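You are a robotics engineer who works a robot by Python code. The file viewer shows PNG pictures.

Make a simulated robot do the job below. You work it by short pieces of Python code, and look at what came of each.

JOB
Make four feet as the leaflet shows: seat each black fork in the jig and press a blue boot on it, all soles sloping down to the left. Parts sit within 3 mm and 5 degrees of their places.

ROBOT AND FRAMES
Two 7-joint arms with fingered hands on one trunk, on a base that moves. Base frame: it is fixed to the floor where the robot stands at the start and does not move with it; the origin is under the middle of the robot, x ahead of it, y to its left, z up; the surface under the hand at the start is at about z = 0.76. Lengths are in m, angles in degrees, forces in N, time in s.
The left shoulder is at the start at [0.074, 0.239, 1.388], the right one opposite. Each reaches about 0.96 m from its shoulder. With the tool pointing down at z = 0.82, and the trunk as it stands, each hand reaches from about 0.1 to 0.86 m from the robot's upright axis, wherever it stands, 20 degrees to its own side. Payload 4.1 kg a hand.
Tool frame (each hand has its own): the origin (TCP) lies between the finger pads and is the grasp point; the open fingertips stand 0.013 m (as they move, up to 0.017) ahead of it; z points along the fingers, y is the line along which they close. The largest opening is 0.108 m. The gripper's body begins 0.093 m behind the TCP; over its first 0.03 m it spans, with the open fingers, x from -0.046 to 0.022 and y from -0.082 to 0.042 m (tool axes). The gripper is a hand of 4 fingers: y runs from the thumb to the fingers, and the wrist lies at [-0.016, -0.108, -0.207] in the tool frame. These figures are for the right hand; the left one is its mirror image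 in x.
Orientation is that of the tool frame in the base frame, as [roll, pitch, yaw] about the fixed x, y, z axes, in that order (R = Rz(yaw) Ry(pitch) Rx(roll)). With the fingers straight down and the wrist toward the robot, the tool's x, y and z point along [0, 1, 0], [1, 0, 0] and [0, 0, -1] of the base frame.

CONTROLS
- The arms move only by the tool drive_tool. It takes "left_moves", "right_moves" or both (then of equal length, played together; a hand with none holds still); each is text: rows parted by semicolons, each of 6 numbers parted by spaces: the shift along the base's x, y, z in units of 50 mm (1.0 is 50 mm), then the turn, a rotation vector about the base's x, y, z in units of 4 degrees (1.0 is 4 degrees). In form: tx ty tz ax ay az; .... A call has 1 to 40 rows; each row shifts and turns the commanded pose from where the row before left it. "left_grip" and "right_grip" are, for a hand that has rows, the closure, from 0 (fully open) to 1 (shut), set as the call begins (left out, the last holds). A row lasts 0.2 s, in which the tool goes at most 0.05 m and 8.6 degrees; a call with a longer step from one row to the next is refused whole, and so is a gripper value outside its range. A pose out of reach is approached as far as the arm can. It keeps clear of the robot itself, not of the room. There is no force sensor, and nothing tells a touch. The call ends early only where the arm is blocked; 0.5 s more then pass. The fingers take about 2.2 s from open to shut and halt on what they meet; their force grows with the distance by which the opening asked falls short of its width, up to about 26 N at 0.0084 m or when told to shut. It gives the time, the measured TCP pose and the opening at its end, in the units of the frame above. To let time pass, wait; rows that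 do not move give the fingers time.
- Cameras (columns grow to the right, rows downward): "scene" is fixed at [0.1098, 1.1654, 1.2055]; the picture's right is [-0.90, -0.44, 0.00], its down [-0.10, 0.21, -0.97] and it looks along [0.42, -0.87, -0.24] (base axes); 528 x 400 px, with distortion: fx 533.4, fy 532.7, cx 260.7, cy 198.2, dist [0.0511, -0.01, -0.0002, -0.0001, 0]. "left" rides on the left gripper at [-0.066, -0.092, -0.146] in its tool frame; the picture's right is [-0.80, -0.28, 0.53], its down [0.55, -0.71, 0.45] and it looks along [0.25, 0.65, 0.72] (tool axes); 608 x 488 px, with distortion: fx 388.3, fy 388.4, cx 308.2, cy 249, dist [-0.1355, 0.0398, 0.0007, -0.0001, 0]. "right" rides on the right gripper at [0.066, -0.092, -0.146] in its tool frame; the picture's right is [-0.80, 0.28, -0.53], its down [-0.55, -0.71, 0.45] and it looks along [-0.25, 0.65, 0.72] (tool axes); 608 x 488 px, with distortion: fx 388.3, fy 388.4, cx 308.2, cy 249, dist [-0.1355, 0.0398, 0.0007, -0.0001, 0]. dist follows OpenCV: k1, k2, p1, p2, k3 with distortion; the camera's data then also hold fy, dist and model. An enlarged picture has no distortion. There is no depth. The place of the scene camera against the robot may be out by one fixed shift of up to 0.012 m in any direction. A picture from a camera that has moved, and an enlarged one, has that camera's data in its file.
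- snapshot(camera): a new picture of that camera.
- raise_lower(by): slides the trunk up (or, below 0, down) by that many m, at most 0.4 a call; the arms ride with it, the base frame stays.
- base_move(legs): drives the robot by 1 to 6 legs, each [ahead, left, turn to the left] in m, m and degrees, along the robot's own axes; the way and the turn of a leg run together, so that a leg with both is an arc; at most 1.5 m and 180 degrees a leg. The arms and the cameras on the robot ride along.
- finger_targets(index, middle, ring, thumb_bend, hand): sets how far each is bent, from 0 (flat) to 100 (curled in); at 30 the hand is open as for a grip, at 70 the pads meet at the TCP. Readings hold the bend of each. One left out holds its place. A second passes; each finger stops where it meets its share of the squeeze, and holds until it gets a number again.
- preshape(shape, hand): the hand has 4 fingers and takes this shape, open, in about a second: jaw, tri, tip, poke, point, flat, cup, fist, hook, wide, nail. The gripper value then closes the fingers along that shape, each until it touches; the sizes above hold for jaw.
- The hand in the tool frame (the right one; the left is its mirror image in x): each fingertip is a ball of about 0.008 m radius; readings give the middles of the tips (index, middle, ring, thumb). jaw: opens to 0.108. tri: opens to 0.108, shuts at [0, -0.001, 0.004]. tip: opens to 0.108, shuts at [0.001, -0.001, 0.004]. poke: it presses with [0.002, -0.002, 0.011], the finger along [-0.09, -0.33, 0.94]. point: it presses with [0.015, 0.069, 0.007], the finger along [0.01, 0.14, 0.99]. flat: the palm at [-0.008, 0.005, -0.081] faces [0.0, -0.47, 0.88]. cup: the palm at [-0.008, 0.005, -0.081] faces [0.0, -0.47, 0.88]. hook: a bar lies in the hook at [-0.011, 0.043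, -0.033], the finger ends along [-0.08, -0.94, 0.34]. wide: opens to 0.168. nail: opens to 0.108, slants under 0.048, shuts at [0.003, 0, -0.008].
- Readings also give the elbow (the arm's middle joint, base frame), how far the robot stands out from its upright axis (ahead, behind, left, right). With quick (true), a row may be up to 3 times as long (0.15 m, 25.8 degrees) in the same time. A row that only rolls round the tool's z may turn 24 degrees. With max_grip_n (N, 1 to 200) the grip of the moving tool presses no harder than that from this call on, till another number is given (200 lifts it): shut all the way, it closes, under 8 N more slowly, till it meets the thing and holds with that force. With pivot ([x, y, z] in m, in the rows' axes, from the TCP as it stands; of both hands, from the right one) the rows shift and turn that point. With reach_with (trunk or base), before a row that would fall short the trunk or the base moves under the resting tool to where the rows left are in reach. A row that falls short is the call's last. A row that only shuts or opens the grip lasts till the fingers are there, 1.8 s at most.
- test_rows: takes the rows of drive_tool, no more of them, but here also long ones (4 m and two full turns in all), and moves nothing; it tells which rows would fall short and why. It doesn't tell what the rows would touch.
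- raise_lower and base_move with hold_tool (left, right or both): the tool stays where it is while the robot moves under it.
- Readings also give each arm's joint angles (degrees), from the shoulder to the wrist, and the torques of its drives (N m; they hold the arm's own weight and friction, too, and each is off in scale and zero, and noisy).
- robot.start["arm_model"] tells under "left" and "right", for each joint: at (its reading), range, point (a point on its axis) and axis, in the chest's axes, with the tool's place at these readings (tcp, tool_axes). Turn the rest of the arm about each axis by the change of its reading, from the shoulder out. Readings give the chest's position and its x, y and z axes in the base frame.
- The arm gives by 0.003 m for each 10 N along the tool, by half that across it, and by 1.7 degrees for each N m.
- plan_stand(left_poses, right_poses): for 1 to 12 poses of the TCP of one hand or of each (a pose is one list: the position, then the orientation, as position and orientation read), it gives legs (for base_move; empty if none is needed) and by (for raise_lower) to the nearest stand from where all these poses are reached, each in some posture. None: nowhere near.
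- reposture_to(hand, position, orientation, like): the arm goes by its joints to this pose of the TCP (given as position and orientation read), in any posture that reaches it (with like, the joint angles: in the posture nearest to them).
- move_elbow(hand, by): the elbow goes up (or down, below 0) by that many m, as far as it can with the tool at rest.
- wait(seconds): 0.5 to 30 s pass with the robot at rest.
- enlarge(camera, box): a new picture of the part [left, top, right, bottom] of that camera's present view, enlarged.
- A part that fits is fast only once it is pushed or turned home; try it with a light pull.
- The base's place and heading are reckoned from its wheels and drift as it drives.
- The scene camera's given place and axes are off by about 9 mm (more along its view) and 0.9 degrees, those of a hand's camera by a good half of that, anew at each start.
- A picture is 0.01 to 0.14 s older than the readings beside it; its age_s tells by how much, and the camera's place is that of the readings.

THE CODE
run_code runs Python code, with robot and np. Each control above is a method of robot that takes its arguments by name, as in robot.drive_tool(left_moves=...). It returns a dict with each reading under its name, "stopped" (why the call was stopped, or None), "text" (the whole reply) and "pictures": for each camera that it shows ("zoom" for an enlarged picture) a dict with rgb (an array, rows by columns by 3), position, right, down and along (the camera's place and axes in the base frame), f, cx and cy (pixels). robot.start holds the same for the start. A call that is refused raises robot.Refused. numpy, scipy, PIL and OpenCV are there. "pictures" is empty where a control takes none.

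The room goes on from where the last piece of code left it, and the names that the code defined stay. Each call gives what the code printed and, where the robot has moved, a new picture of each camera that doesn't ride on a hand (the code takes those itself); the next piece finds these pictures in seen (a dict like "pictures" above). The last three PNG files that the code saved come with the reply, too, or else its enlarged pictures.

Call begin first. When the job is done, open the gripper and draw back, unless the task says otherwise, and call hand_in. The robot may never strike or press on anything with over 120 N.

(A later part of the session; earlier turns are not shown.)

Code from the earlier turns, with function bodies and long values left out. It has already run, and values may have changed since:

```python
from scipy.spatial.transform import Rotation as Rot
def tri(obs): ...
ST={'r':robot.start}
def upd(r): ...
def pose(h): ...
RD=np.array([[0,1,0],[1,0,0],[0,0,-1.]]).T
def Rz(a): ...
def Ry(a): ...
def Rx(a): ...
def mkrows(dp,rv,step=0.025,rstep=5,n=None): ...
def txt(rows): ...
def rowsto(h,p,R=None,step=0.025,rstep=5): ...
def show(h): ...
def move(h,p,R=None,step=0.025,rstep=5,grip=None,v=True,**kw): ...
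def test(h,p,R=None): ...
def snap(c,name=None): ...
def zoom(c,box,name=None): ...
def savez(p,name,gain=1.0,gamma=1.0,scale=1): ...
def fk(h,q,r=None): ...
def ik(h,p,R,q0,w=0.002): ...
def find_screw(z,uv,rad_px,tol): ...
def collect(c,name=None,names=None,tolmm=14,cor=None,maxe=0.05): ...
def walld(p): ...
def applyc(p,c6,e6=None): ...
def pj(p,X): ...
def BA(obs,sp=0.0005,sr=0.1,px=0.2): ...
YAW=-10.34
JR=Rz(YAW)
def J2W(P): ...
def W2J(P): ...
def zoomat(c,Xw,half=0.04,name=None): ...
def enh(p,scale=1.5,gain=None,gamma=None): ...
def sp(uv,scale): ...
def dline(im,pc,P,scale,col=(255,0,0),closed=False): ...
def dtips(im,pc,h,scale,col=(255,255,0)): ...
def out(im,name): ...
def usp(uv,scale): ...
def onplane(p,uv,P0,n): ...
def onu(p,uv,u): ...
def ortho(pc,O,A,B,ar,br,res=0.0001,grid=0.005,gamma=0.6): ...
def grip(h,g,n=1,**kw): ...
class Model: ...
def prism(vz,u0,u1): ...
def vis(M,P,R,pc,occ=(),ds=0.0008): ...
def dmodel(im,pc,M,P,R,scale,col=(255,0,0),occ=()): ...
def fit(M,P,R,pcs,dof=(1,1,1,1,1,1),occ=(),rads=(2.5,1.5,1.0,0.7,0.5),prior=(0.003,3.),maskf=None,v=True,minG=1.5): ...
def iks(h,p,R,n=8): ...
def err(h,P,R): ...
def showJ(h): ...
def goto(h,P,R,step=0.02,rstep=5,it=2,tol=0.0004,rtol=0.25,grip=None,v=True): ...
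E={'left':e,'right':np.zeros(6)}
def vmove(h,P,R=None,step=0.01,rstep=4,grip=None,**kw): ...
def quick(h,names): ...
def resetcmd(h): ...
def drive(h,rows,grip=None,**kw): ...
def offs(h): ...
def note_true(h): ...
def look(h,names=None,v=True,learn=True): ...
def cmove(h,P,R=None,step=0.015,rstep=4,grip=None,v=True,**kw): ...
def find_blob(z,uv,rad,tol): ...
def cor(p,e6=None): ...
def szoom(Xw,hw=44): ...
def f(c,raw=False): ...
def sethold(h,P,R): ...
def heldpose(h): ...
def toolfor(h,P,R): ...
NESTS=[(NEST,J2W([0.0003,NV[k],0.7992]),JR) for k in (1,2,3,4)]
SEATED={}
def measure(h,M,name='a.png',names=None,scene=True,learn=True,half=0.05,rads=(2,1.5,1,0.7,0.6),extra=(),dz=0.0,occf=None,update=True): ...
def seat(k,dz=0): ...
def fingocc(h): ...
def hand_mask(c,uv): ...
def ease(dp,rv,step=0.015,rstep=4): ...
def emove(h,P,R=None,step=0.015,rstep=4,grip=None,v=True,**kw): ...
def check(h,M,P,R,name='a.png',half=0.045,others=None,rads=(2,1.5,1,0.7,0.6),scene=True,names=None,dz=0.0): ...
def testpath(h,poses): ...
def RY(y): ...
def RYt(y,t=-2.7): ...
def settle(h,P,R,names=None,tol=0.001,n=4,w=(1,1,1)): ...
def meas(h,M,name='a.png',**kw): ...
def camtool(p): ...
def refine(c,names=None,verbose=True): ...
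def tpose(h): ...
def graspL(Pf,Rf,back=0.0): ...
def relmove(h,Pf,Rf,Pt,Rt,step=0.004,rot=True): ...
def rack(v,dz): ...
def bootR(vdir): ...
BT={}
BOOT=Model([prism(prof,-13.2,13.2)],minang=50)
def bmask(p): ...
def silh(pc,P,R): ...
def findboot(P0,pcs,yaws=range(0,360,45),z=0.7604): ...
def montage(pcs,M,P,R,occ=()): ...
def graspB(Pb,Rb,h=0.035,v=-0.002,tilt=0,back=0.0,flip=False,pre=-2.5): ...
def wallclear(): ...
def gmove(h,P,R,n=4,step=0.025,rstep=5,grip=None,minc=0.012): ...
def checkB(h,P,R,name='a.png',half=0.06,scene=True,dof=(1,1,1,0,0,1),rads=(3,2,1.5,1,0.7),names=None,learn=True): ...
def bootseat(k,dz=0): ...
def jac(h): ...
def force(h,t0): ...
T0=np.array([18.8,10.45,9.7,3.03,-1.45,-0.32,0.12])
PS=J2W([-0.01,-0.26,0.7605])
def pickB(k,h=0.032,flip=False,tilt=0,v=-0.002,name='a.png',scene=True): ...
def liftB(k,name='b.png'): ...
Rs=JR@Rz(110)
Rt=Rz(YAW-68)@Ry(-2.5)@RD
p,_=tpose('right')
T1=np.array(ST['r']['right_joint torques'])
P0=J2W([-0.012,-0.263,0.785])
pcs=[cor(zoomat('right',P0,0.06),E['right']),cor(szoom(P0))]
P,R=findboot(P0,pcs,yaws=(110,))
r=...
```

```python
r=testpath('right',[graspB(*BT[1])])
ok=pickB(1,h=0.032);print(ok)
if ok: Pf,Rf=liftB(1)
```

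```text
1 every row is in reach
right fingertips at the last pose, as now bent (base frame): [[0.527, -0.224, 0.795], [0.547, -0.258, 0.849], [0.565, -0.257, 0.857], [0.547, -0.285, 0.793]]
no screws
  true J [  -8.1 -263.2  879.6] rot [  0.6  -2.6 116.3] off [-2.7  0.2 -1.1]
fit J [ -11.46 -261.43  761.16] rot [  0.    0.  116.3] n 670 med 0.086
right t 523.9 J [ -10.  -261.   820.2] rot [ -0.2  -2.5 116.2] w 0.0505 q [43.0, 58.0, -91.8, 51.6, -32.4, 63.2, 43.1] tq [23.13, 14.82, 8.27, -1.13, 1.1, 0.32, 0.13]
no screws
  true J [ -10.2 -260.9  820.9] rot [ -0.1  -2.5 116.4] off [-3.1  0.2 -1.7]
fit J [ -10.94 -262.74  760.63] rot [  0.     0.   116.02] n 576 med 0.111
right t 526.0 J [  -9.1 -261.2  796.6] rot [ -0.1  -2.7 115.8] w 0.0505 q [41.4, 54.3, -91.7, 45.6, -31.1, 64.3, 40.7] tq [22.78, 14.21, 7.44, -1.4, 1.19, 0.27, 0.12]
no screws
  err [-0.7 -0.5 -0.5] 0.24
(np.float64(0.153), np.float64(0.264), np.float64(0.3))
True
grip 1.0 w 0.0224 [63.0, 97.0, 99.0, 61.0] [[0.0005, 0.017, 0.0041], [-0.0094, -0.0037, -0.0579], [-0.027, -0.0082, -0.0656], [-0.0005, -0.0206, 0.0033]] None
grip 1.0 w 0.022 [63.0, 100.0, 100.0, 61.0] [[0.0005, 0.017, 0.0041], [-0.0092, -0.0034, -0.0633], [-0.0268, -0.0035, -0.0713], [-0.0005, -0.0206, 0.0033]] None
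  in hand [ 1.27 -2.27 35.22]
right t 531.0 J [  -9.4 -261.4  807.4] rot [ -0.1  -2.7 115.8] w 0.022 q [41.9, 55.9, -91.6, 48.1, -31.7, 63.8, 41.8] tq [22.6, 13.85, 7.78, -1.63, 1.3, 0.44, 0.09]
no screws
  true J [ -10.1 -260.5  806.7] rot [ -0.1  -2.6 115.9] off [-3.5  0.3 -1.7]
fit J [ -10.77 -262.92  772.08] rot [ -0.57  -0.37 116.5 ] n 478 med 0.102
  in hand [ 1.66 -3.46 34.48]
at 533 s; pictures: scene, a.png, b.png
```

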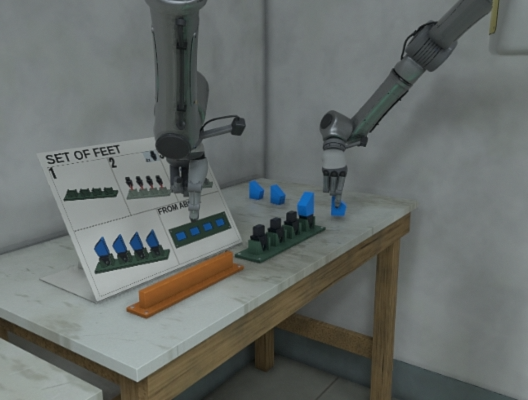

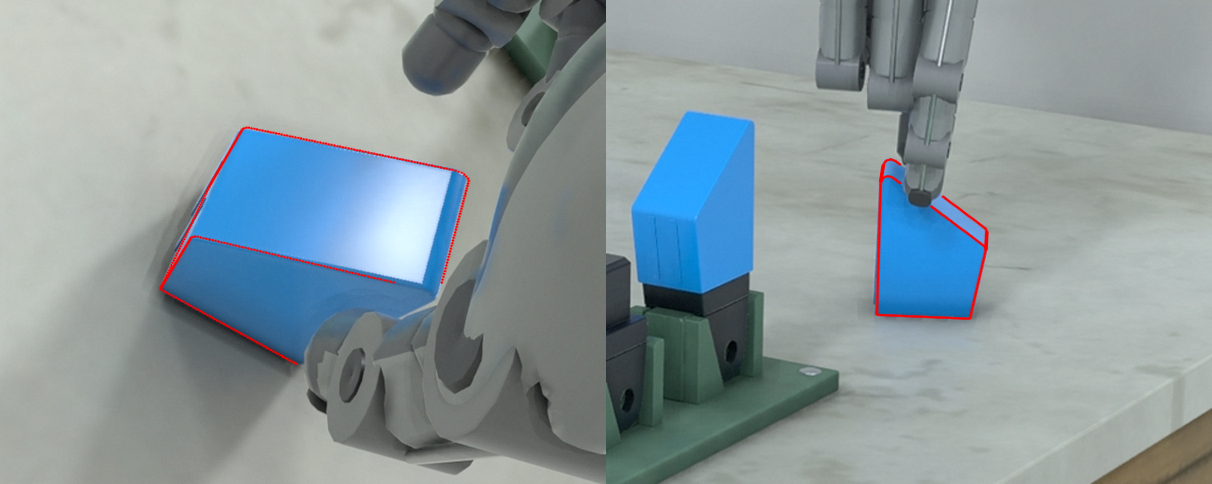

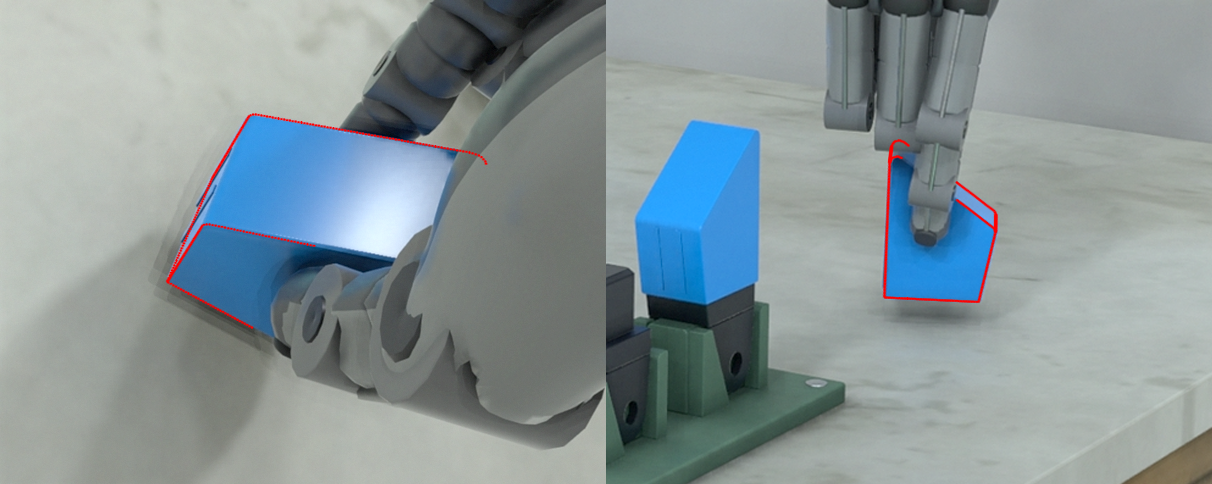

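```python
def hoverB(k):
    r=emove('right',*toolfor('right',bootseat(k,0.042),JR),step=0.012)
    if r['stopped']: return None
    Pf,Rf=meas('right',BOOT,'a.png',rads=(4,3,2,1.5,1,0.7),half=0.06,dz=0.01)
    r=relmove('right',Pf,Rf,bootseat(k,0.027),JR,0.005);showJ('right')
    return meas('right',BOOT,'b.png',rads=(3,2,1.5,1,0.7),half=0.06,dz=0.01)
r=emove('right',*toolfor('right',J2W([-0.005,-0.26,0.885]),JR@Rz(90)),step=0.015)
r=gmove('right',*toolfor('right',J2W([0,-0.17,0.885]),JR@Rz(10)),n=2,step=0.015)
if not r['stopped']:
    r=emove('right',*toolfor('right',bootseat(3,0.077),JR),step=0.015)
    Pf,Rf=hoverB(3)
```

```text
right t 535.7 J [  -2.7 -260.6  918.3] rot [ 0.5 -2.3 89.4] w 0.022 q [43.9, 75.2, -88.9, 77.8, -27.5, 43.5, 67.0] tq [19.36, 14.64, 10.04, -0.73, 1.2, 0.18, 0.13]
  wall (np.float64(0.094), np.float64(0.167), np.float64(0.343)) elbow [0.2579, -0.4368, 1.3462] [43.3, 79.0, -93.3, 98.5, -22.9, 1.4, 95.2]
  wall (np.float64(0.117), np.float64(0.199), np.float64(0.45)) elbow [0.2965, -0.4114, 1.3316] [50.5, 72.5, -103.0, 115.3, -3.5, -46.4, 111.6]
right t 541.1 J [   1.  -172.5  920.9] rot [ 0.7 -2.1  9.4] w 0.0219 q [50.5, 72.5, -103.0, 115.3, -3.5, -46.4, 111.6] tq [19.82, 10.59, 9.19, 1.5, -1.06, -0.35, 0.11]
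right t 544.8 J [  3.2 -38.3 920. ] rot [ 0.9 -2.4 -0.4] w 0.022 q [55.0, 53.2, -100.8, 116.5, 8.4, -71.6, 117.0] tq [22.6, 7.26, 10.15, 2.24, -1.63, -0.37, 0.14]
right t 546.1 J [  1.4 -38.8 885.5] rot [ 0.8 -2.3 -1. ] w 0.021 q [52.5, 50.6, -101.9, 111.2, 5.9, -69.4, 118.7] tq [22.53, 8.14, 9.85, 2.53, -1.59, -0.53, 0.16]
no screws
  true J [  1.7 -40.9 885.7] rot [ 0.8 -2.3 -0.9] off [-3.9 -2.2 -0.8]
fit J [ -0.38 -38.22 850.05] rot [-0.44  0.63  0.72] n 499 med 0.094
  in hand [ 2.16 -3.56 35.52]
right t 547.9 J [  1.6 -37.7 870.3] rot [ 1.1 -2.8 -1.5] w 0.0208 q [50.8, 49.3, -101.6, 108.7, 4.1, -68.7, 119.6] tq [22.39, 8.15, 9.62, 2.57, -1.49, -0.48, 0.12]
right ['J3'] e [ 0.56 -0.05  0.09] [-0.   -0.01  0.01] res [ 0.01 -0.02]
  true J [  2.5 -39.1 870.4] rot [ 1.1 -2.8 -1.6] off [-3.7 -2.3 -1. ]
fit J [  0.45 -36.18 835.13] rot [0.12 0.1  0.3 ] n 485 med 0.036
  in hand [ 2.16 -3.83 35.19]
at 548 s; pictures: scene, a.png, b.png
```

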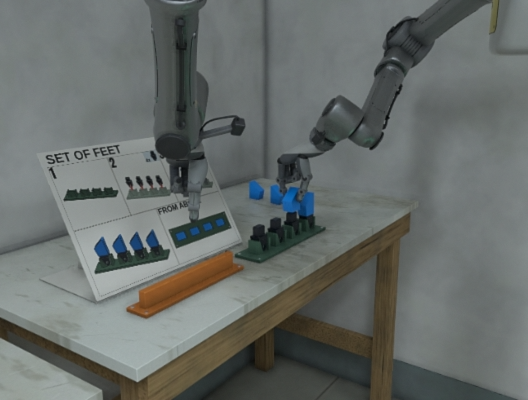

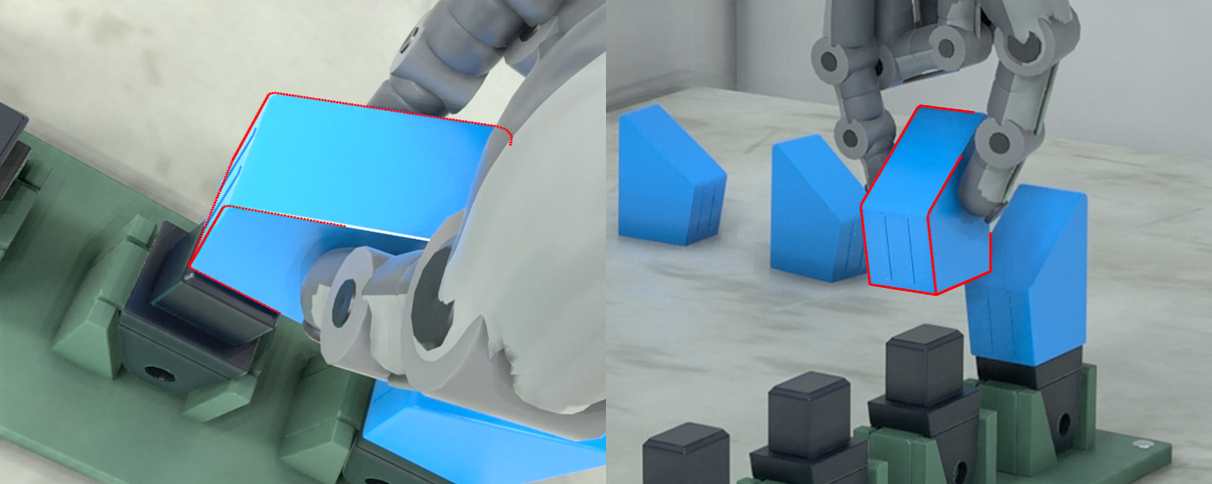

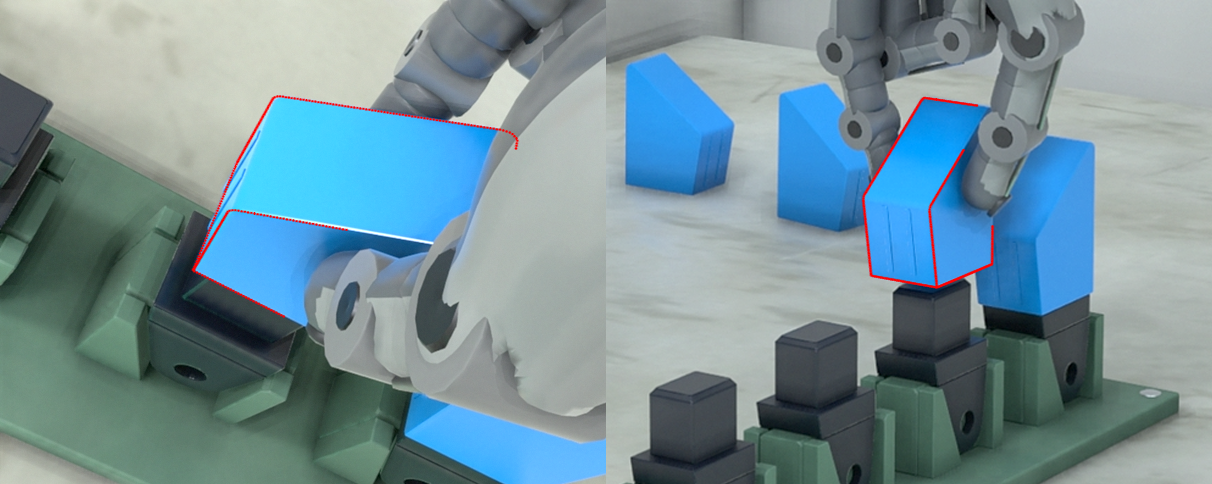

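```python
def tiltof(R): return np.degrees(np.linalg.norm(Rot.from_matrix(JR.T@R).as_rotvec()))
def pressB(k,Pf):
    global T0
    d=W2J(bootseat(k))-W2J(Pf)
    r=drive('right',mkrows(JR@np.array([d[0],d[1],0.8325-Pf[2]]),[0,0,0],n=2)+[np.zeros(6)]+mkrows([0,0,-0.008],[0,0,0],step=0.002))
    Pf,Rf=meas('right',BOOT,'a.png',rads=(3,2,1.5,1,0.7),half=0.06,dz=0.01,learn=False)
    if Pf[2]>0.8265 or tiltof(Rf)>3 or r['stopped']: print('NOT IN');return None
    r=grip('right',1.0,2,max_grip_n=22);T0=np.array(r['right_joint torques'])
    d=W2J(bootseat(k))-W2J(Pf)
    r=drive('right',mkrows(JR@np.array([d[0]*0.5,d[1]*0.5,d[2]-0.001]),[0,0,0],step=0.002))
    Pf,Rf=meas('right',BOOT,'a.png',rads=(4,3,2,1.5,1,0.7),half=0.06,dz=0.01,learn=False);print('F',force('right',T0))
    if Pf[2]>0.8115 or tiltof(Rf)>3 or r['stopped']: print('STUCK');return None
    r=drive('right',mkrows([0,0,-0.0065],[0,0,0],step=0.001))
    Pf,Rf=meas('right',BOOT,'a.png',rads=(4,3,2,1.5,1,0.7),half=0.06,dz=0.01,learn=False);print('F',force('right',T0))
    a=enh(szoom(bootseat(k)),1.2,gamma=0.6)
    r=drive('right',mkrows([0,0,0.0115],[0,0,0],step=0.002))
    Pf,Rf=meas('right',BOOT,'b.png',rads=(4,3,2,1.5,1,0.7),half=0.06,dz=0.01,learn=False);print('F',force('right',T0))
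    out(np.hstack([a,enh(szoom(bootseat(k)),1.2,gamma=0.6)]),'c.png');return Pf,Rf
res=pressB(3,Pf)
```

```text
right ['J3'] e [ 0.02 -1.26  0.5 ] [-0.03  0.01  0.01] res [ 0.03 -0.  ]
  true J [  0.9 -39.8 858.9] rot [ 1.2 -2.9 -1.5] off [-3.7 -2.3 -1. ]
fit J [ -1.24 -36.37 824.42] rot [-0.33 -0.56 -0.32] n 499 med 0.199
  in hand [ 2.67 -3.96 34.37]
grip 1.0 w 0.0193 [63.0, 100.0, 100.0, 60.0] [[0.0009, 0.016, 0.0041], [-0.0092, -0.0034, -0.0633], [-0.0268, -0.0035, -0.0713], [-0.0006, -0.021, 0.0032]] None
right ['J3'] e [ 0.5   0.4  -0.21] [ 0.01 -0.01  0.01] res [-0.02 -0.02]
  true J [  1.9 -38.3 844. ] rot [ 1.1 -2.9 -1.5] off [-3.7 -2.3 -1. ]
fit J [  0.21 -36.   808.98] rot [-1.45 -0.68 -0.52] n 500 med 0.013
  in hand [ 1.6  -3.53 34.94]
F [-0.3 -0.7 -4. ]
right ['J3'] e [ 0.46 -0.4   0.39] [-0.02 -0.    0.02] res [ 0.03 -0.02]
  true J [  3.2 -37.8 842.7] rot [ 1.1 -2.7 -1.4] off [-3.6 -2.2 -1. ]
fit J [  0.66 -35.56 808.73] rot [-1.17  0.25 -0.43] n 494 med 0.049
  in hand [ 1.54 -4.23 33.8 ]
F [  0.7  -0.6 -14.6]
right ['J3'] e [-0.31 -0.03 -0.02] [-0.    0.01 -0.01] res [-0.    0.01]
  true J [  2.4 -38.2 848.7] rot [ 1.  -2.8 -1.5] off [-3.7 -2.3 -1. ]
fit J [  0.38 -35.65 813.2 ] rot [ 0.01 -0.18 -0.06] n 492 med 0.09
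  in hand [ 1.88 -3.84 35.38]
F [ 0.3 -0.   0.1]
at 559 s; pictures: scene, a.png, b.png, c.png
```

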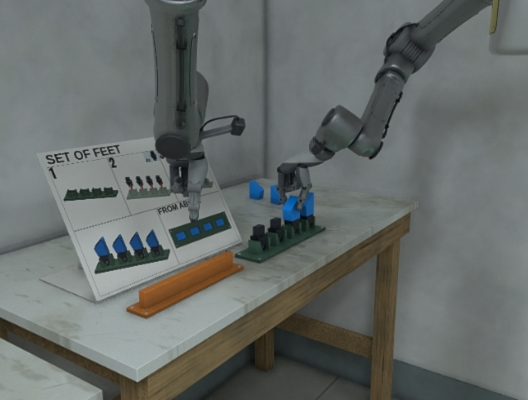

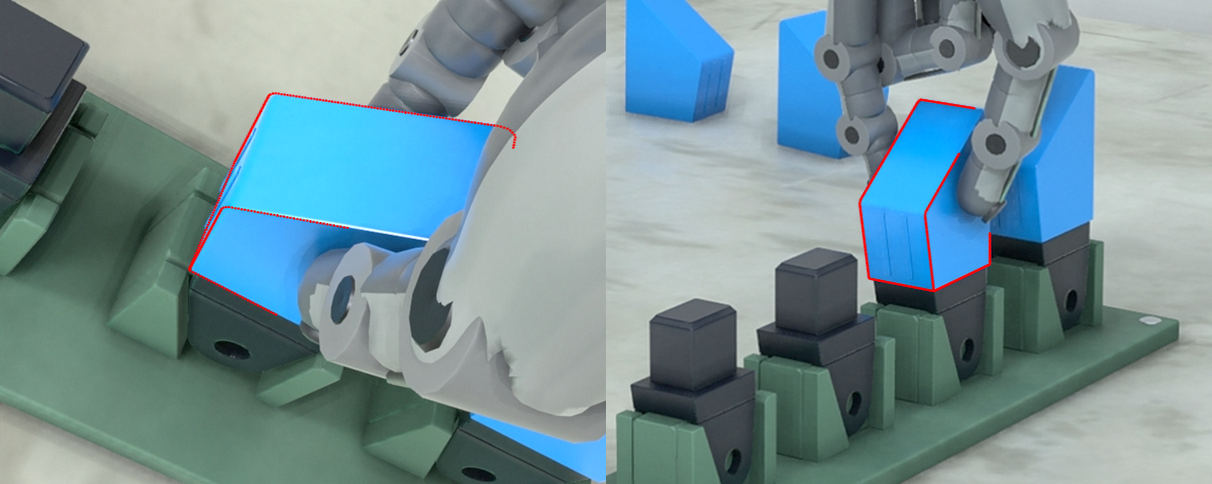

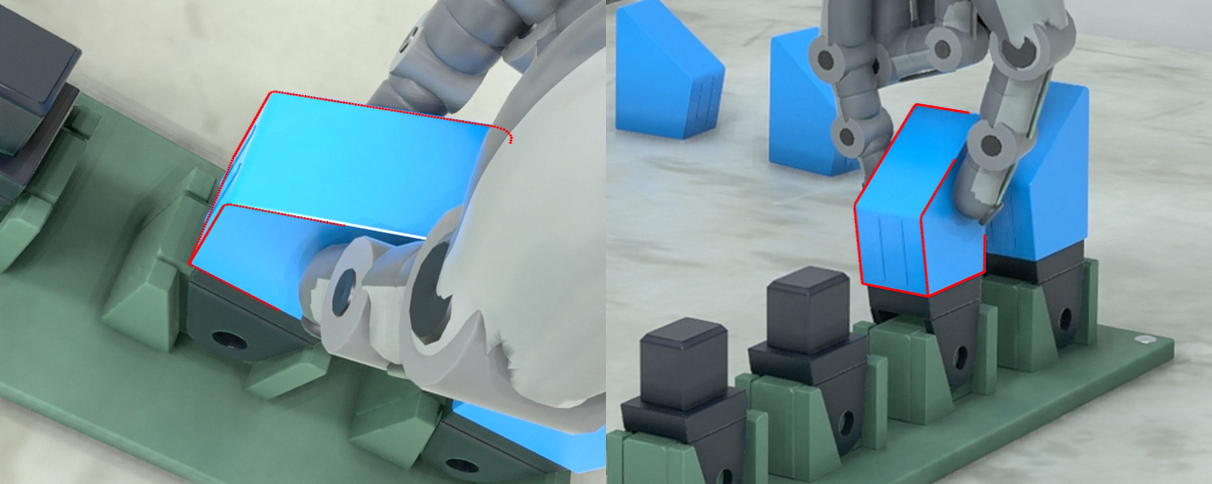

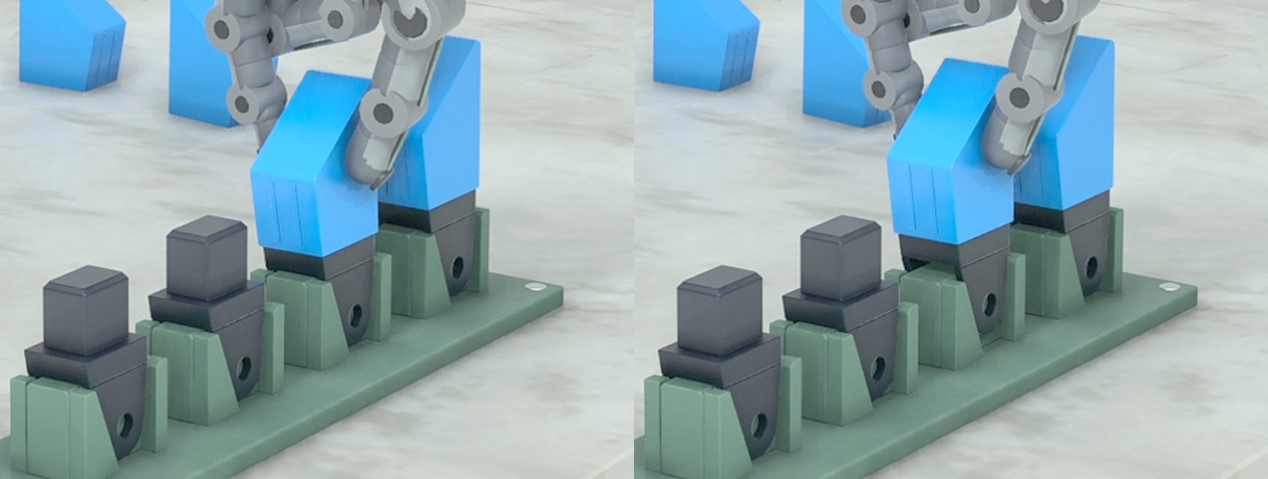

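```python
def finishB(k,Pf):
    r=drive('right',mkrows(JR@np.array([0,-0.0003,0.8087-Pf[2]-0.004]),[0,0,0],step=0.002));upd(robot.wait(seconds=0.5));print(force('right',T0))
    r=drive('right',mkrows([0,0,0.003],[0,0,0],step=0.002))
    r=grip('right',0.55,3)
    r=drive('right',ease([0,0,0.055],[0,0,0],step=0.008))
    r=emove('right',bootseat(k,0.10)+JR@np.array([-0.03,-0.045,0]),RY(10))
    Pf,Rf=checkB('right',bootseat(k),JR,dof=(1,1,1,1,1,1));SEATED['B%d'%k]=(BOOT,Pf,Rf)
finishB(3,res[0])
for dz in (0.2,0.3):
  for k in (2,3):
    for tilt in (0,20,36,50):
        P,R=graspB(*BT[k],tilt=tilt,h=0.028)
        print(dz,k,tilt,ik('right',P+[0,0,dz],R,[60,50,-95,40,-30,50,60],w=0.0005),ik('right',P+[0,0,dz],R,[50,40,-50,50,80,-60,-60],w=0.0005))
```

```text
[-0.5 -0.7 -8.2]
grip 0.55 w 0.0488 [51.0, 93.0, 95.0, 52.0] [[0.0001, 0.0322, 0.0038], [-0.0089, -0.004, -0.0504], [-0.0274, -0.0072, -0.0596], [-0.0031, -0.0329, 0.003]] None
right t 567.7 J [-30.3 -81.2 907. ] rot [ 0.   0.1 10.1] w 0.0491 q [52.8, 60.9, -104.5, 119.1, 1.9, -60.4, 110.9] tq [21.11, 9.37, 9.32, 2.55, -1.26, -0.32, 0.12]
right ['J3'] e [ 0.97 -0.09  0.18] [-0.01 -0.02  0.01] res [ 0.02 -0.02]
  true J [-30.1 -81.8 907. ] rot [-0.   0.  10.2] off [-3.9 -2.4 -1.7]
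fit J [  0.6  -36.16 808.69] rot [-0.41 -0.18  0.15] n 701 med 0.086
0.2 2 0 (array([  65.,   47., -147.,   16.,   34.,   74.,   60.]), 1.844) (array([ 59.,  43., -25.,  21.,  91., -81., -93.]), 1.53)
0.2 2 20 (array([ 49.,  58., -69.,  37., -34.,  54.,  61.]), 0.0) (array([ 38.,  51., -20.,  59.,  91., -65., -86.]), 0.0)
0.2 2 36 (array([ 35.,  61., -50.,  53., -43.,  38.,  54.]), 0.0) (array([ 26.,  50., -13.,  75.,  83., -52., -88.]), 0.0)
0.2 2 50 (array([ 26.,  60., -41.,  62., -38.,  25.,  36.]), 0.0) (array([ 19.,  50., -12.,  82.,  80., -39., -95.]), 0.0)
0.2 3 0 (array([  67.,   45., -147.,   16.,   33.,   65.,   51.]), 8.878) (array([  62.,   42.,  -31.,   21.,   91.,  -72., -101.]), 8.545)
0.2 3 20 (array([  65.,   46., -147.,   18.,   44.,   60.,   35.]), 4.796) (array([  59.,   42.,  -23.,   21.,   90.,  -67., -115.]), 4.558)
0.2 3 36 (array([  63.,   45., -147.,   19.,   57.,   58.,   18.]), 2.074) (array([  56.,   41.,  -12.,   21.,   90.,  -64., -129.]), 1.939)
0.2 3 50 (array([  60.,   44., -147.,   20.,   70.,   59.,   -0.]), 0.373) (array([  52.,   40.,    0.,   21.,   90.,  -63., -145.]), 0.327)
0.3 2 0 (array([  72.,   50., -147.,   15.,   29.,   83.,   66.]), 0.522) (array([ 66.,  46., -26.,  21.,  91., -90., -88.]), 0.162)
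0.3 2 20 (array([ 53.,  67., -65.,  47., -42.,  57.,  72.]), 0.0) (array([ 42.,  60., -24.,  69.,  96., -67., -76.]), 0.0)
0.3 2 36 (array([ 41.,  71., -53.,  63., -45.,  39.,  65.]), 0.0) (array([ 29.,  60., -15.,  84.,  86., -54., -77.]), 0.0)
0.3 2 50 (array([ 31.,  71., -46.,  72., -41.,  24.,  50.]), 0.0) (array([ 21.,  59., -13.,  92.,  78., -41., -81.]), 0.0)
0.3 3 0 (array([  74.,   49., -147.,   15.,   29.,   73.,   57.]), 7.663) (array([ 69.,  45., -31.,  21.,  91., -81., -97.]), 7.292)
0.3 3 20 (array([  72.,   49., -147.,   17.,   38.,   69.,   42.]), 3.391) (array([  66.,   45.,  -24.,   21.,   90.,  -76., -110.]), 3.101)
0.3 3 36 (array([  70.,   50., -147.,   18.,   48.,   66.,   27.]), 0.404) (array([  63.,   45.,  -15.,   21.,   90.,  -73., -123.]), 0.209)
0.3 3 50 (array([ 55.,  58., -77.,  33.,  -7.,  50.,  21.]), 0.0) (array([  44.,   46.,   -3.,   51.,   88.,  -65., -120.]), 0.0)
at 568 s; pictures: scene, a.png
```

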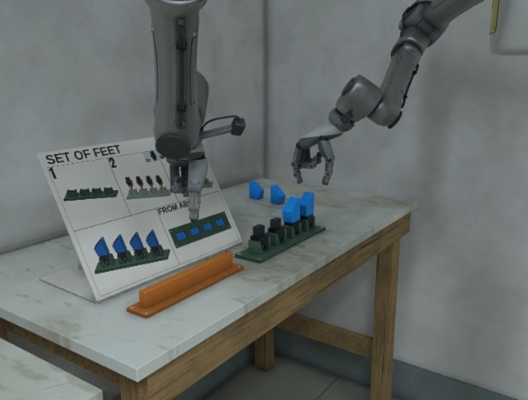

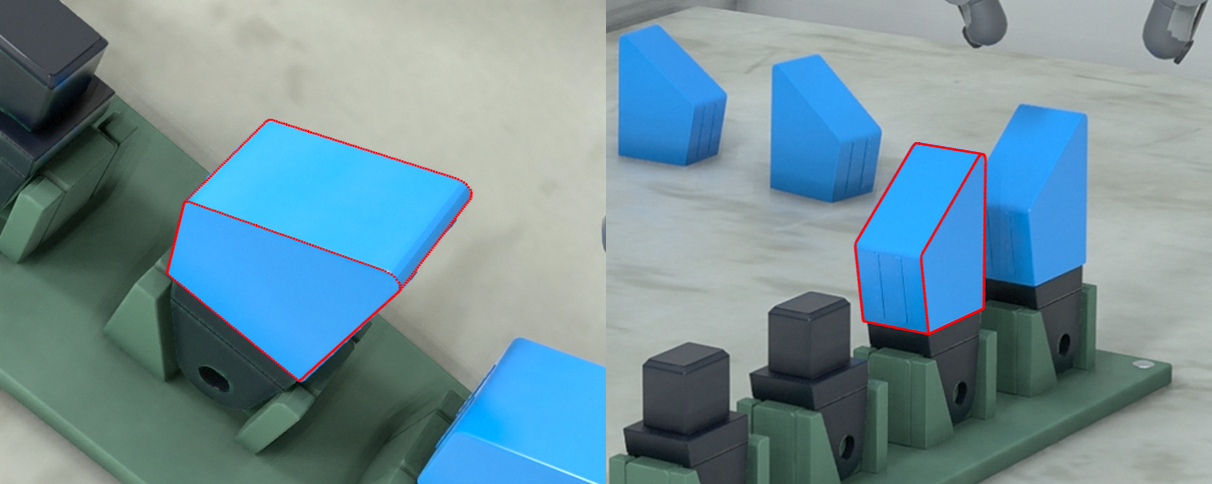

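```python
r=emove('right',J2W([0.04,-0.25,0.92]),RY(40),step=0.03,rstep=6)
r=emove('left',J2W([-0.08,0.40,1.25]),RY(-30),step=0.035);print(r['left_elbow'])
r=upd(robot.raise_lower(by=-0.22,hold_tool='right'));print(r['stopped'],r['chest position'],r['left_position'],r['left_elbow'],r['right_elbow'],wallclear());showJ('right')
resetcmd('left');resetcmd('right')
r=testpath('right',[graspB(*BT[2],tilt=30,h=0.028,back=0.09),graspB(*BT[2],tilt=30,h=0.028)])
```

```text
right t 571.0 J [  43.  -246.7  919.3] rot [ 0.   0.3 39.8] w 0.0491 q [51.8, 78.3, -102.5, 95.9, -8.2, -3.0, 91.4] tq [20.12, 13.47, 9.56, -0.02, 0.11, -0.2, 0.15]
left t 574.1 J [ -81.9  400.8 1249.8] rot [  0.5  -0.4 -30.2] w 0.0368 q [130.1, 80.4, -146.2, 113.0, -50.0, 19.6, 158.4] tq [15.18, -5.07, 12.0, -2.48, 1.21, -0.49, 0.03]
[0.2759, 0.6746, 1.6156]
None [0.0338, 0.1553, 1.2302] [0.5853, 0.4114, 1.0931] [0.2745, 0.676, 1.4586] [0.2684, -0.4124, 1.3509] (np.float64(0.11), np.float64(0.193), np.float64(0.332))
right t 577.0 J [  42.6 -246.6  919.1] rot [ 0.1  0.3 39.8] w 0.0491 q [96.6, 87.9, -140.7, 107.7, -11.9, 2.3, 106.2] tq [18.91, 1.89, 9.87, -1.61, 0.45, -0.25, 0.08]
4 every row is in reach
right fingertips at the last pose, as now bent (base frame): [[0.771, -0.311, 0.79], [0.74, -0.341, 0.841], [0.749, -0.349, 0.857], [0.753, -0.372, 0.79]]
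at 577 s; pictures: scene
```

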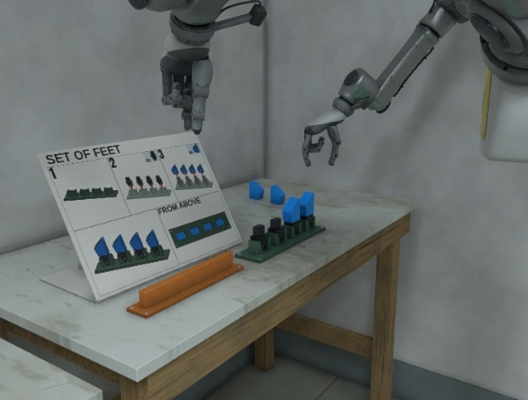

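```python
r=gmove('right',*graspB(*BT[2],tilt=30,h=0.028,back=0.075),n=4,step=0.025,rstep=6)
def checkB(h,P,R,name='a.png',half=0.06,scene=True,dof=(1,1,1,0,0,1),rads=(4,3,2,1.5,1,0.7),names=None,learn=True):
    upd(robot.wait(seconds=0.5));look(h,names,learn=learn)
    pcs=[cor(zoomat(h,P+[0,0,0.025],half),E[h]),cor(szoom(P+[0,0,0.025]))]
    oc=fingocc(h)+NESTS+[o for o in SEATED.values() if np.linalg.norm(o[1]-P)>0.012]
    Pf,Rf=fit(BOOT,P,R,pcs if scene else pcs[:1],dof=dof,occ=oc,rads=rads,prior=(0.002,3));out(montage(pcs,BOOT,Pf,Rf,oc),name);return Pf,Rf
if not r['stopped']: BT[2]=checkB('right',*BT[2],scene=False)
```

```text
wall (np.float64(0.103), np.float64(0.179), np.float64(0.314)) elbow [0.2693, -0.4271, 1.3093] [78.8, 87.5, -120.8, 99.8, -13.6, 6.9, 92.4]
  wall (np.float64(0.102), np.float64(0.172), np.float64(0.295)) elbow [0.269, -0.4335, 1.2671] [64.7, 85.2, -104.2, 92.1, -12.7, 12.2, 76.2]
  wall (np.float64(0.107), np.float64(0.182), np.float64(0.277)) elbow [0.2808, -0.4264, 1.2326] [55.6, 80.6, -94.0, 82.6, -8.5, 18.6, 57.4]
  wall (np.float64(0.109), np.float64(0.196), np.float64(0.255)) elbow [0.2981, -0.4153, 1.1946] [50.6, 74.8, -87.2, 70.5, -7.9, 27.5, 42.3]
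right t 581.2 J [ 185.2 -303.4  856.3] rot [-29.8  -2.3  81.9] w 0.0491 q [50.6, 74.8, -87.2, 70.5, -7.9, 27.5, 42.3] tq [23.4, 14.66, 10.53, -1.27, 0.81, -0.14, 0.19]
no screws
  true J [ 185.1 -302.6  858.1] rot [-30.   -2.3  81.7] off [-1.3  0.7  1.5]
fit J [ 223.07 -305.16  762.49] rot [ 0.    0.   80.39] n 309 med 0.082
at 582 s; pictures: scene, a.png
```

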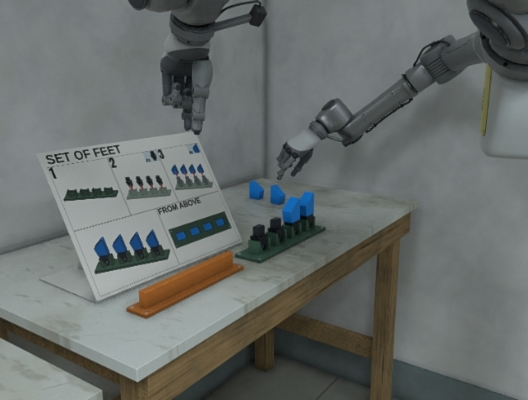

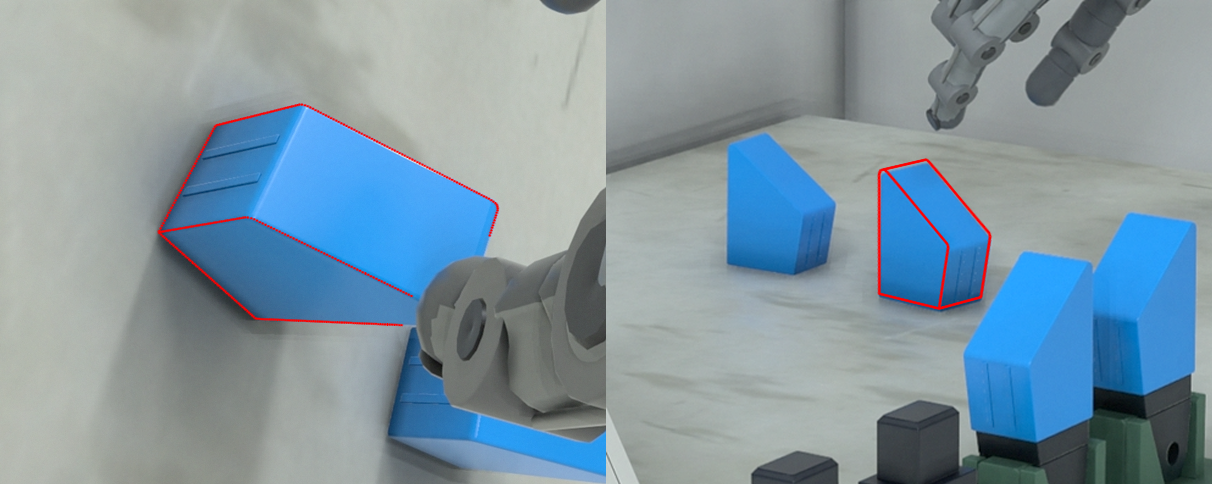

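```python
ok=pickB(2,h=0.028,tilt=30,scene=False);print(ok)
if ok:
    r=grip('right',1.0,1,max_grip_n=12); r=grip('right',1.0,2)
    sethold('right',*BT[2]);ZP=(tpose('right')[0][2],tpose('right')[1],BT[2][1])
    r=drive('right',ease([0,0,0.012],[0,0,0],step=0.004)); showJ('right');upd(robot.wait(seconds=1.5))
    Pf,Rf=meas('right',BOOT,'b.png',rads=(3,2,1.5,1,0.7),half=0.06,dz=0.02,scene=False)
    out(enh(szoom(Pf+[0,0,0.03]),1.4),'c.png')
```

```text
no screws
  true J [ 185.1 -302.7  858.2] rot [-30.   -2.3  81.7] off [-1.3  0.6  1.6]
fit J [ 223.12 -305.18  762.49] rot [ 0.    0.   80.38] n 309 med 0.083
right t 583.8 J [ 210.1 -304.7  815.4] rot [-30.   -2.2  81.9] w 0.0491 q [49.0, 67.0, -86.8, 58.6, -5.7, 31.4, 38.6] tq [24.73, 15.54, 10.16, -1.64, 0.88, -0.09, 0.17]
no screws
  true J [ 210.2 -303.5  814.1] rot [-30.   -2.   81.8] off [-1.7  0.6  0.8]
fit J [ 222.32 -305.45  760.71] rot [ 0.    0.   80.46] n 279 med 0.005
right t 585.9 J [ 224.2 -304.8  789.8] rot [-30.1  -2.2  81.8] w 0.0491 q [48.3, 62.0, -86.9, 50.3, -4.1, 34.5, 36.4] tq [26.27, 15.44, 9.43, -1.76, 0.93, -0.07, 0.15]
no screws
  err [ 1.5 -0.4 -2.5] 0.13
no screws
  err [ 1.8 -0.4  0.5] 0.18
no screws
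  err [-1.4  0.5  0.6] 0.17
(np.float64(0.187), np.float64(0.244), np.float64(0.255))
True
grip 1.0 w 0.0231 [63.0, 96.0, 98.0, 60.0] [[0.0011, 0.0163, 0.0049], [-0.0095, -0.0045, -0.0563], [-0.0267, -0.0071, -0.0648], [-0.0014, -0.0213, 0.0029]] None
grip 1.0 w 0.0211 [63.0, 100.0, 100.0, 60.0] [[-0.0004, 0.0162, 0.0042], [-0.0092, -0.003, -0.0632], [-0.0265, -0.0044, -0.0714], [-0.0014, -0.0224, 0.0031]] None
  in hand [14.85 -2.28 28.1 ]
right t 592.6 J [ 221.6 -304.4  803.9] rot [-30.1  -2.   82. ] w 0.0211 q [49.2, 63.9, -87.1, 53.2, -5.0, 33.6, 37.9] tq [26.22, 14.77, 9.75, -2.18, 1.1, 0.06, 0.12]
no screws
  true J [ 221.1 -304.9  804.2] rot [-30.2  -2.   81.8] off [-1.1  0.3  0. ]
fit J [ 221.59 -306.98  773.84] rot [-0.74 -0.51 80.95] n 208 med 0.02
  in hand [14.6  -3.04 26.53]
at 595 s; pictures: scene, a.png, b.png, c.png
```

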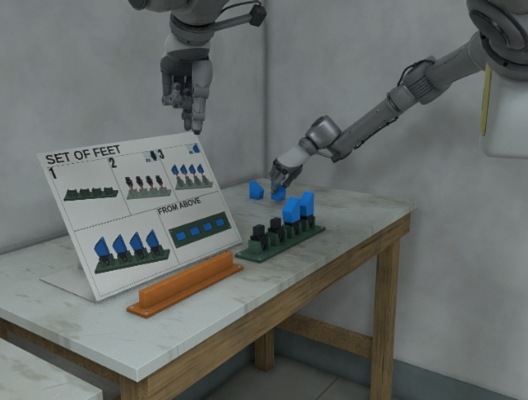

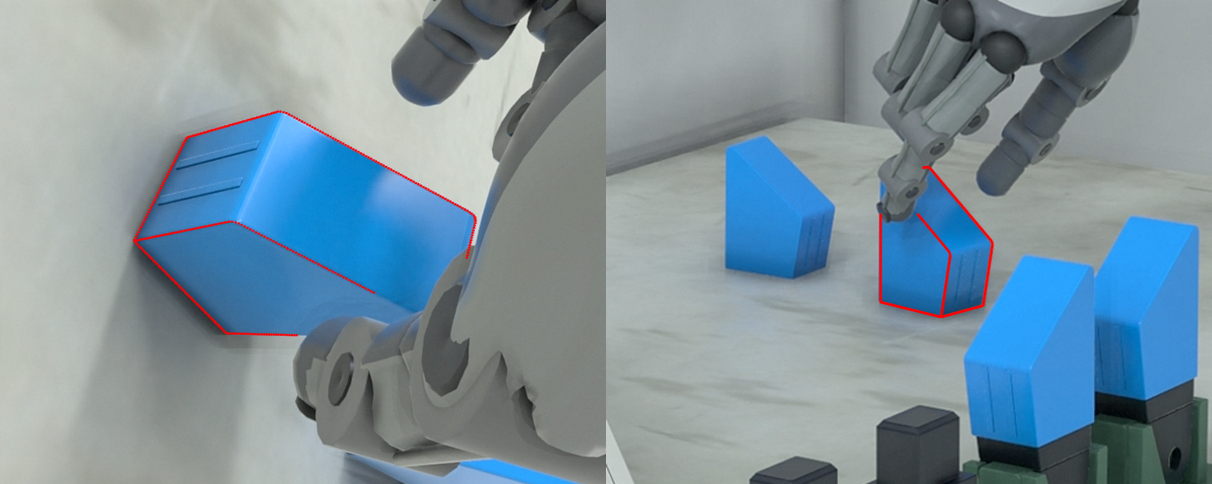

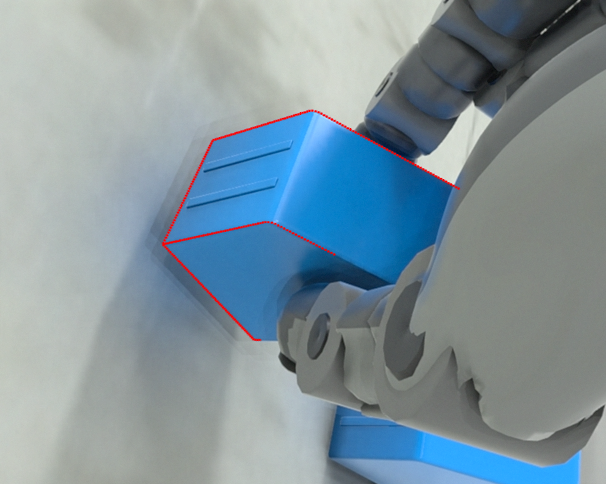

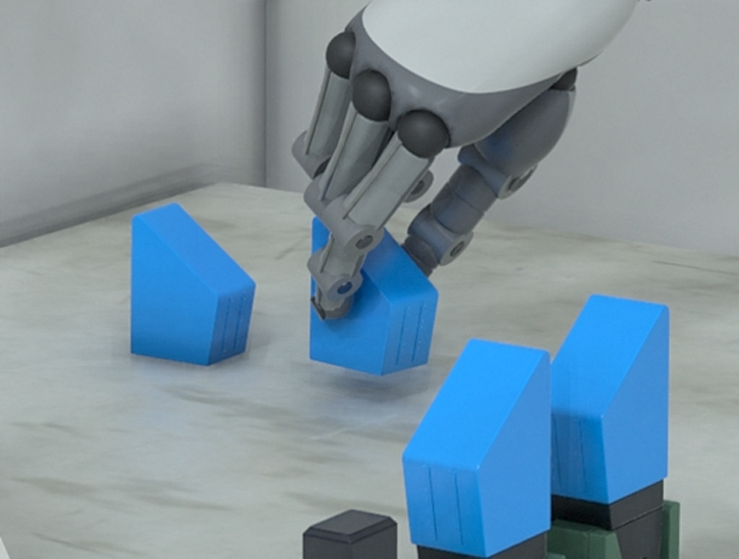

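```python
def stageB(k,PS,hd,tilt):
    Rs=JR@Rz(hd)
    r=gmove('right',*toolfor('right',PS+[0,0,0.015],Rs),n=2,step=0.015)
    if r['stopped']: return False
    Pf,Rf=meas('right',BOOT,'a.png',rads=(4,3,2,1.5,1,0.7),half=0.06,dz=0.02)
    T1=np.array(ST['r']['right_joint torques'])
    r=drive('right',mkrows([0,0,0.7606-Pf[2]+0.0005],[0,0,0],step=0.003));upd(robot.wait(seconds=0.5));f=force('right',T1);print(f)
    for i in range(3):
        if f[2]<-1.5: break
        r=drive('right',mkrows([0,0,-0.001],[0,0,0],n=1));upd(robot.wait(seconds=0.5));f=force('right',T1);print(f)
    out(enh(szoom(PS+[0,0,0.03]),1.4),'b.png')
    r=grip('right',0.55,3)
    p,R=pose('right')
    r=drive('right',ease(-R[:,2]*0.04+[0,0,0.01],[0,0,0],step=0.008))
    r=drive('right',ease([0,0,0.04],[0,0,0],step=0.012))
    BT[k]=(np.array([Pf[0],Pf[1],0.7606]),Rs)
    r=gmove('right',*graspB(*BT[k],back=0.08),n=2)
    BT[k]=checkB('right',*BT[k],'c.png')
    return True
ok=stageB(2,J2W([0.04,-0.29,0.7606]),70,30)
```

```text
wall (np.float64(0.104), np.float64(0.173), np.float64(0.275)) elbow [0.2555, -0.43, 1.1695] [38.2, 76.1, -78.8, 82.2, -7.4, 13.3, 39.4]
  wall (np.float64(0.07), np.float64(0.138), np.float64(0.293)) elbow [0.1865, -0.4529, 1.1748] [20.7, 82.4, -65.3, 101.8, -9.7, -1.7, 39.6]
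right t 599.2 J [  41.4 -287.7  805.3] rot [-29.4  -1.7  70.9] w 0.0211 q [20.7, 82.4, -65.3, 101.8, -9.7, -1.7, 39.6] tq [14.69, 16.58, 10.68, 0.67, -0.01, 0.05, 0.14]
right ['J2', 'J3'] e [0.35 0.29 0.09] [ 0.01  0.03 -0.02] res [-0.2  -0.    0.16 -0.01]
  true J [  41.2 -287.4  803.9] rot [-29.3  -1.7  70.9] off [-0.4  0.5 -1.5]
fit J [  40.44 -289.73  773.73] rot [ 0.28 -0.13 70.21] n 464 med 0.006
  in hand [14.74 -3.31 26.21]
[-0.8 -0.3  1. ]
[-1.5 -0.7  1.3]
[-1.2 -0.2 -0.3]
[-1.3 -0.9 -1.5]
grip 0.55 w 0.0492 [52.0, 93.0, 95.0, 51.0] [[0.0001, 0.0324, 0.0048], [-0.0089, -0.0035, -0.0507], [-0.0265, -0.0078, -0.0607], [-0.0022, -0.0324, 0.003]] None
  wall (np.float64(0.08), np.float64(0.155), np.float64(0.273)) elbow [0.2275, -0.4434, 1.2886] [63.6, 92.5, -109.8, 104.6, 1.0, 12.0, 50.9]
  wall (np.float64(0.097), np.float64(0.181), np.float64(0.252)) elbow [0.2748, -0.426, 1.2987] [75.8, 86.3, -123.5, 90.6, -1.3, 31.7, 66.6]
right t 613.6 J [  42.2 -292.9  881.3] rot [-0.4 -2.7 69.9] w 0.0492 q [75.8, 86.3, -123.5, 90.6, -1.3, 31.7, 66.6] tq [20.32, 8.79, 9.28, -1.62, 0.73, 0.06, 0.15]
right ['J0', 'J2', 'J3'] e [-1.15  1.57 -0.32] [-0.04  0.04 -0.03] res [ 0.01  0.06 -0.18  0.03  0.06 -0.11]
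  true J [  41.7 -291.8  881. ] rot [-0.5 -2.4 69.9] off [-0.2  1.3  0.7]
fit J [  40.34 -289.15  760.83] rot [ 0.    0.   70.57] n 701 med 0.095
at 614 s; pictures: scene, a.png, b.png, c.png
```

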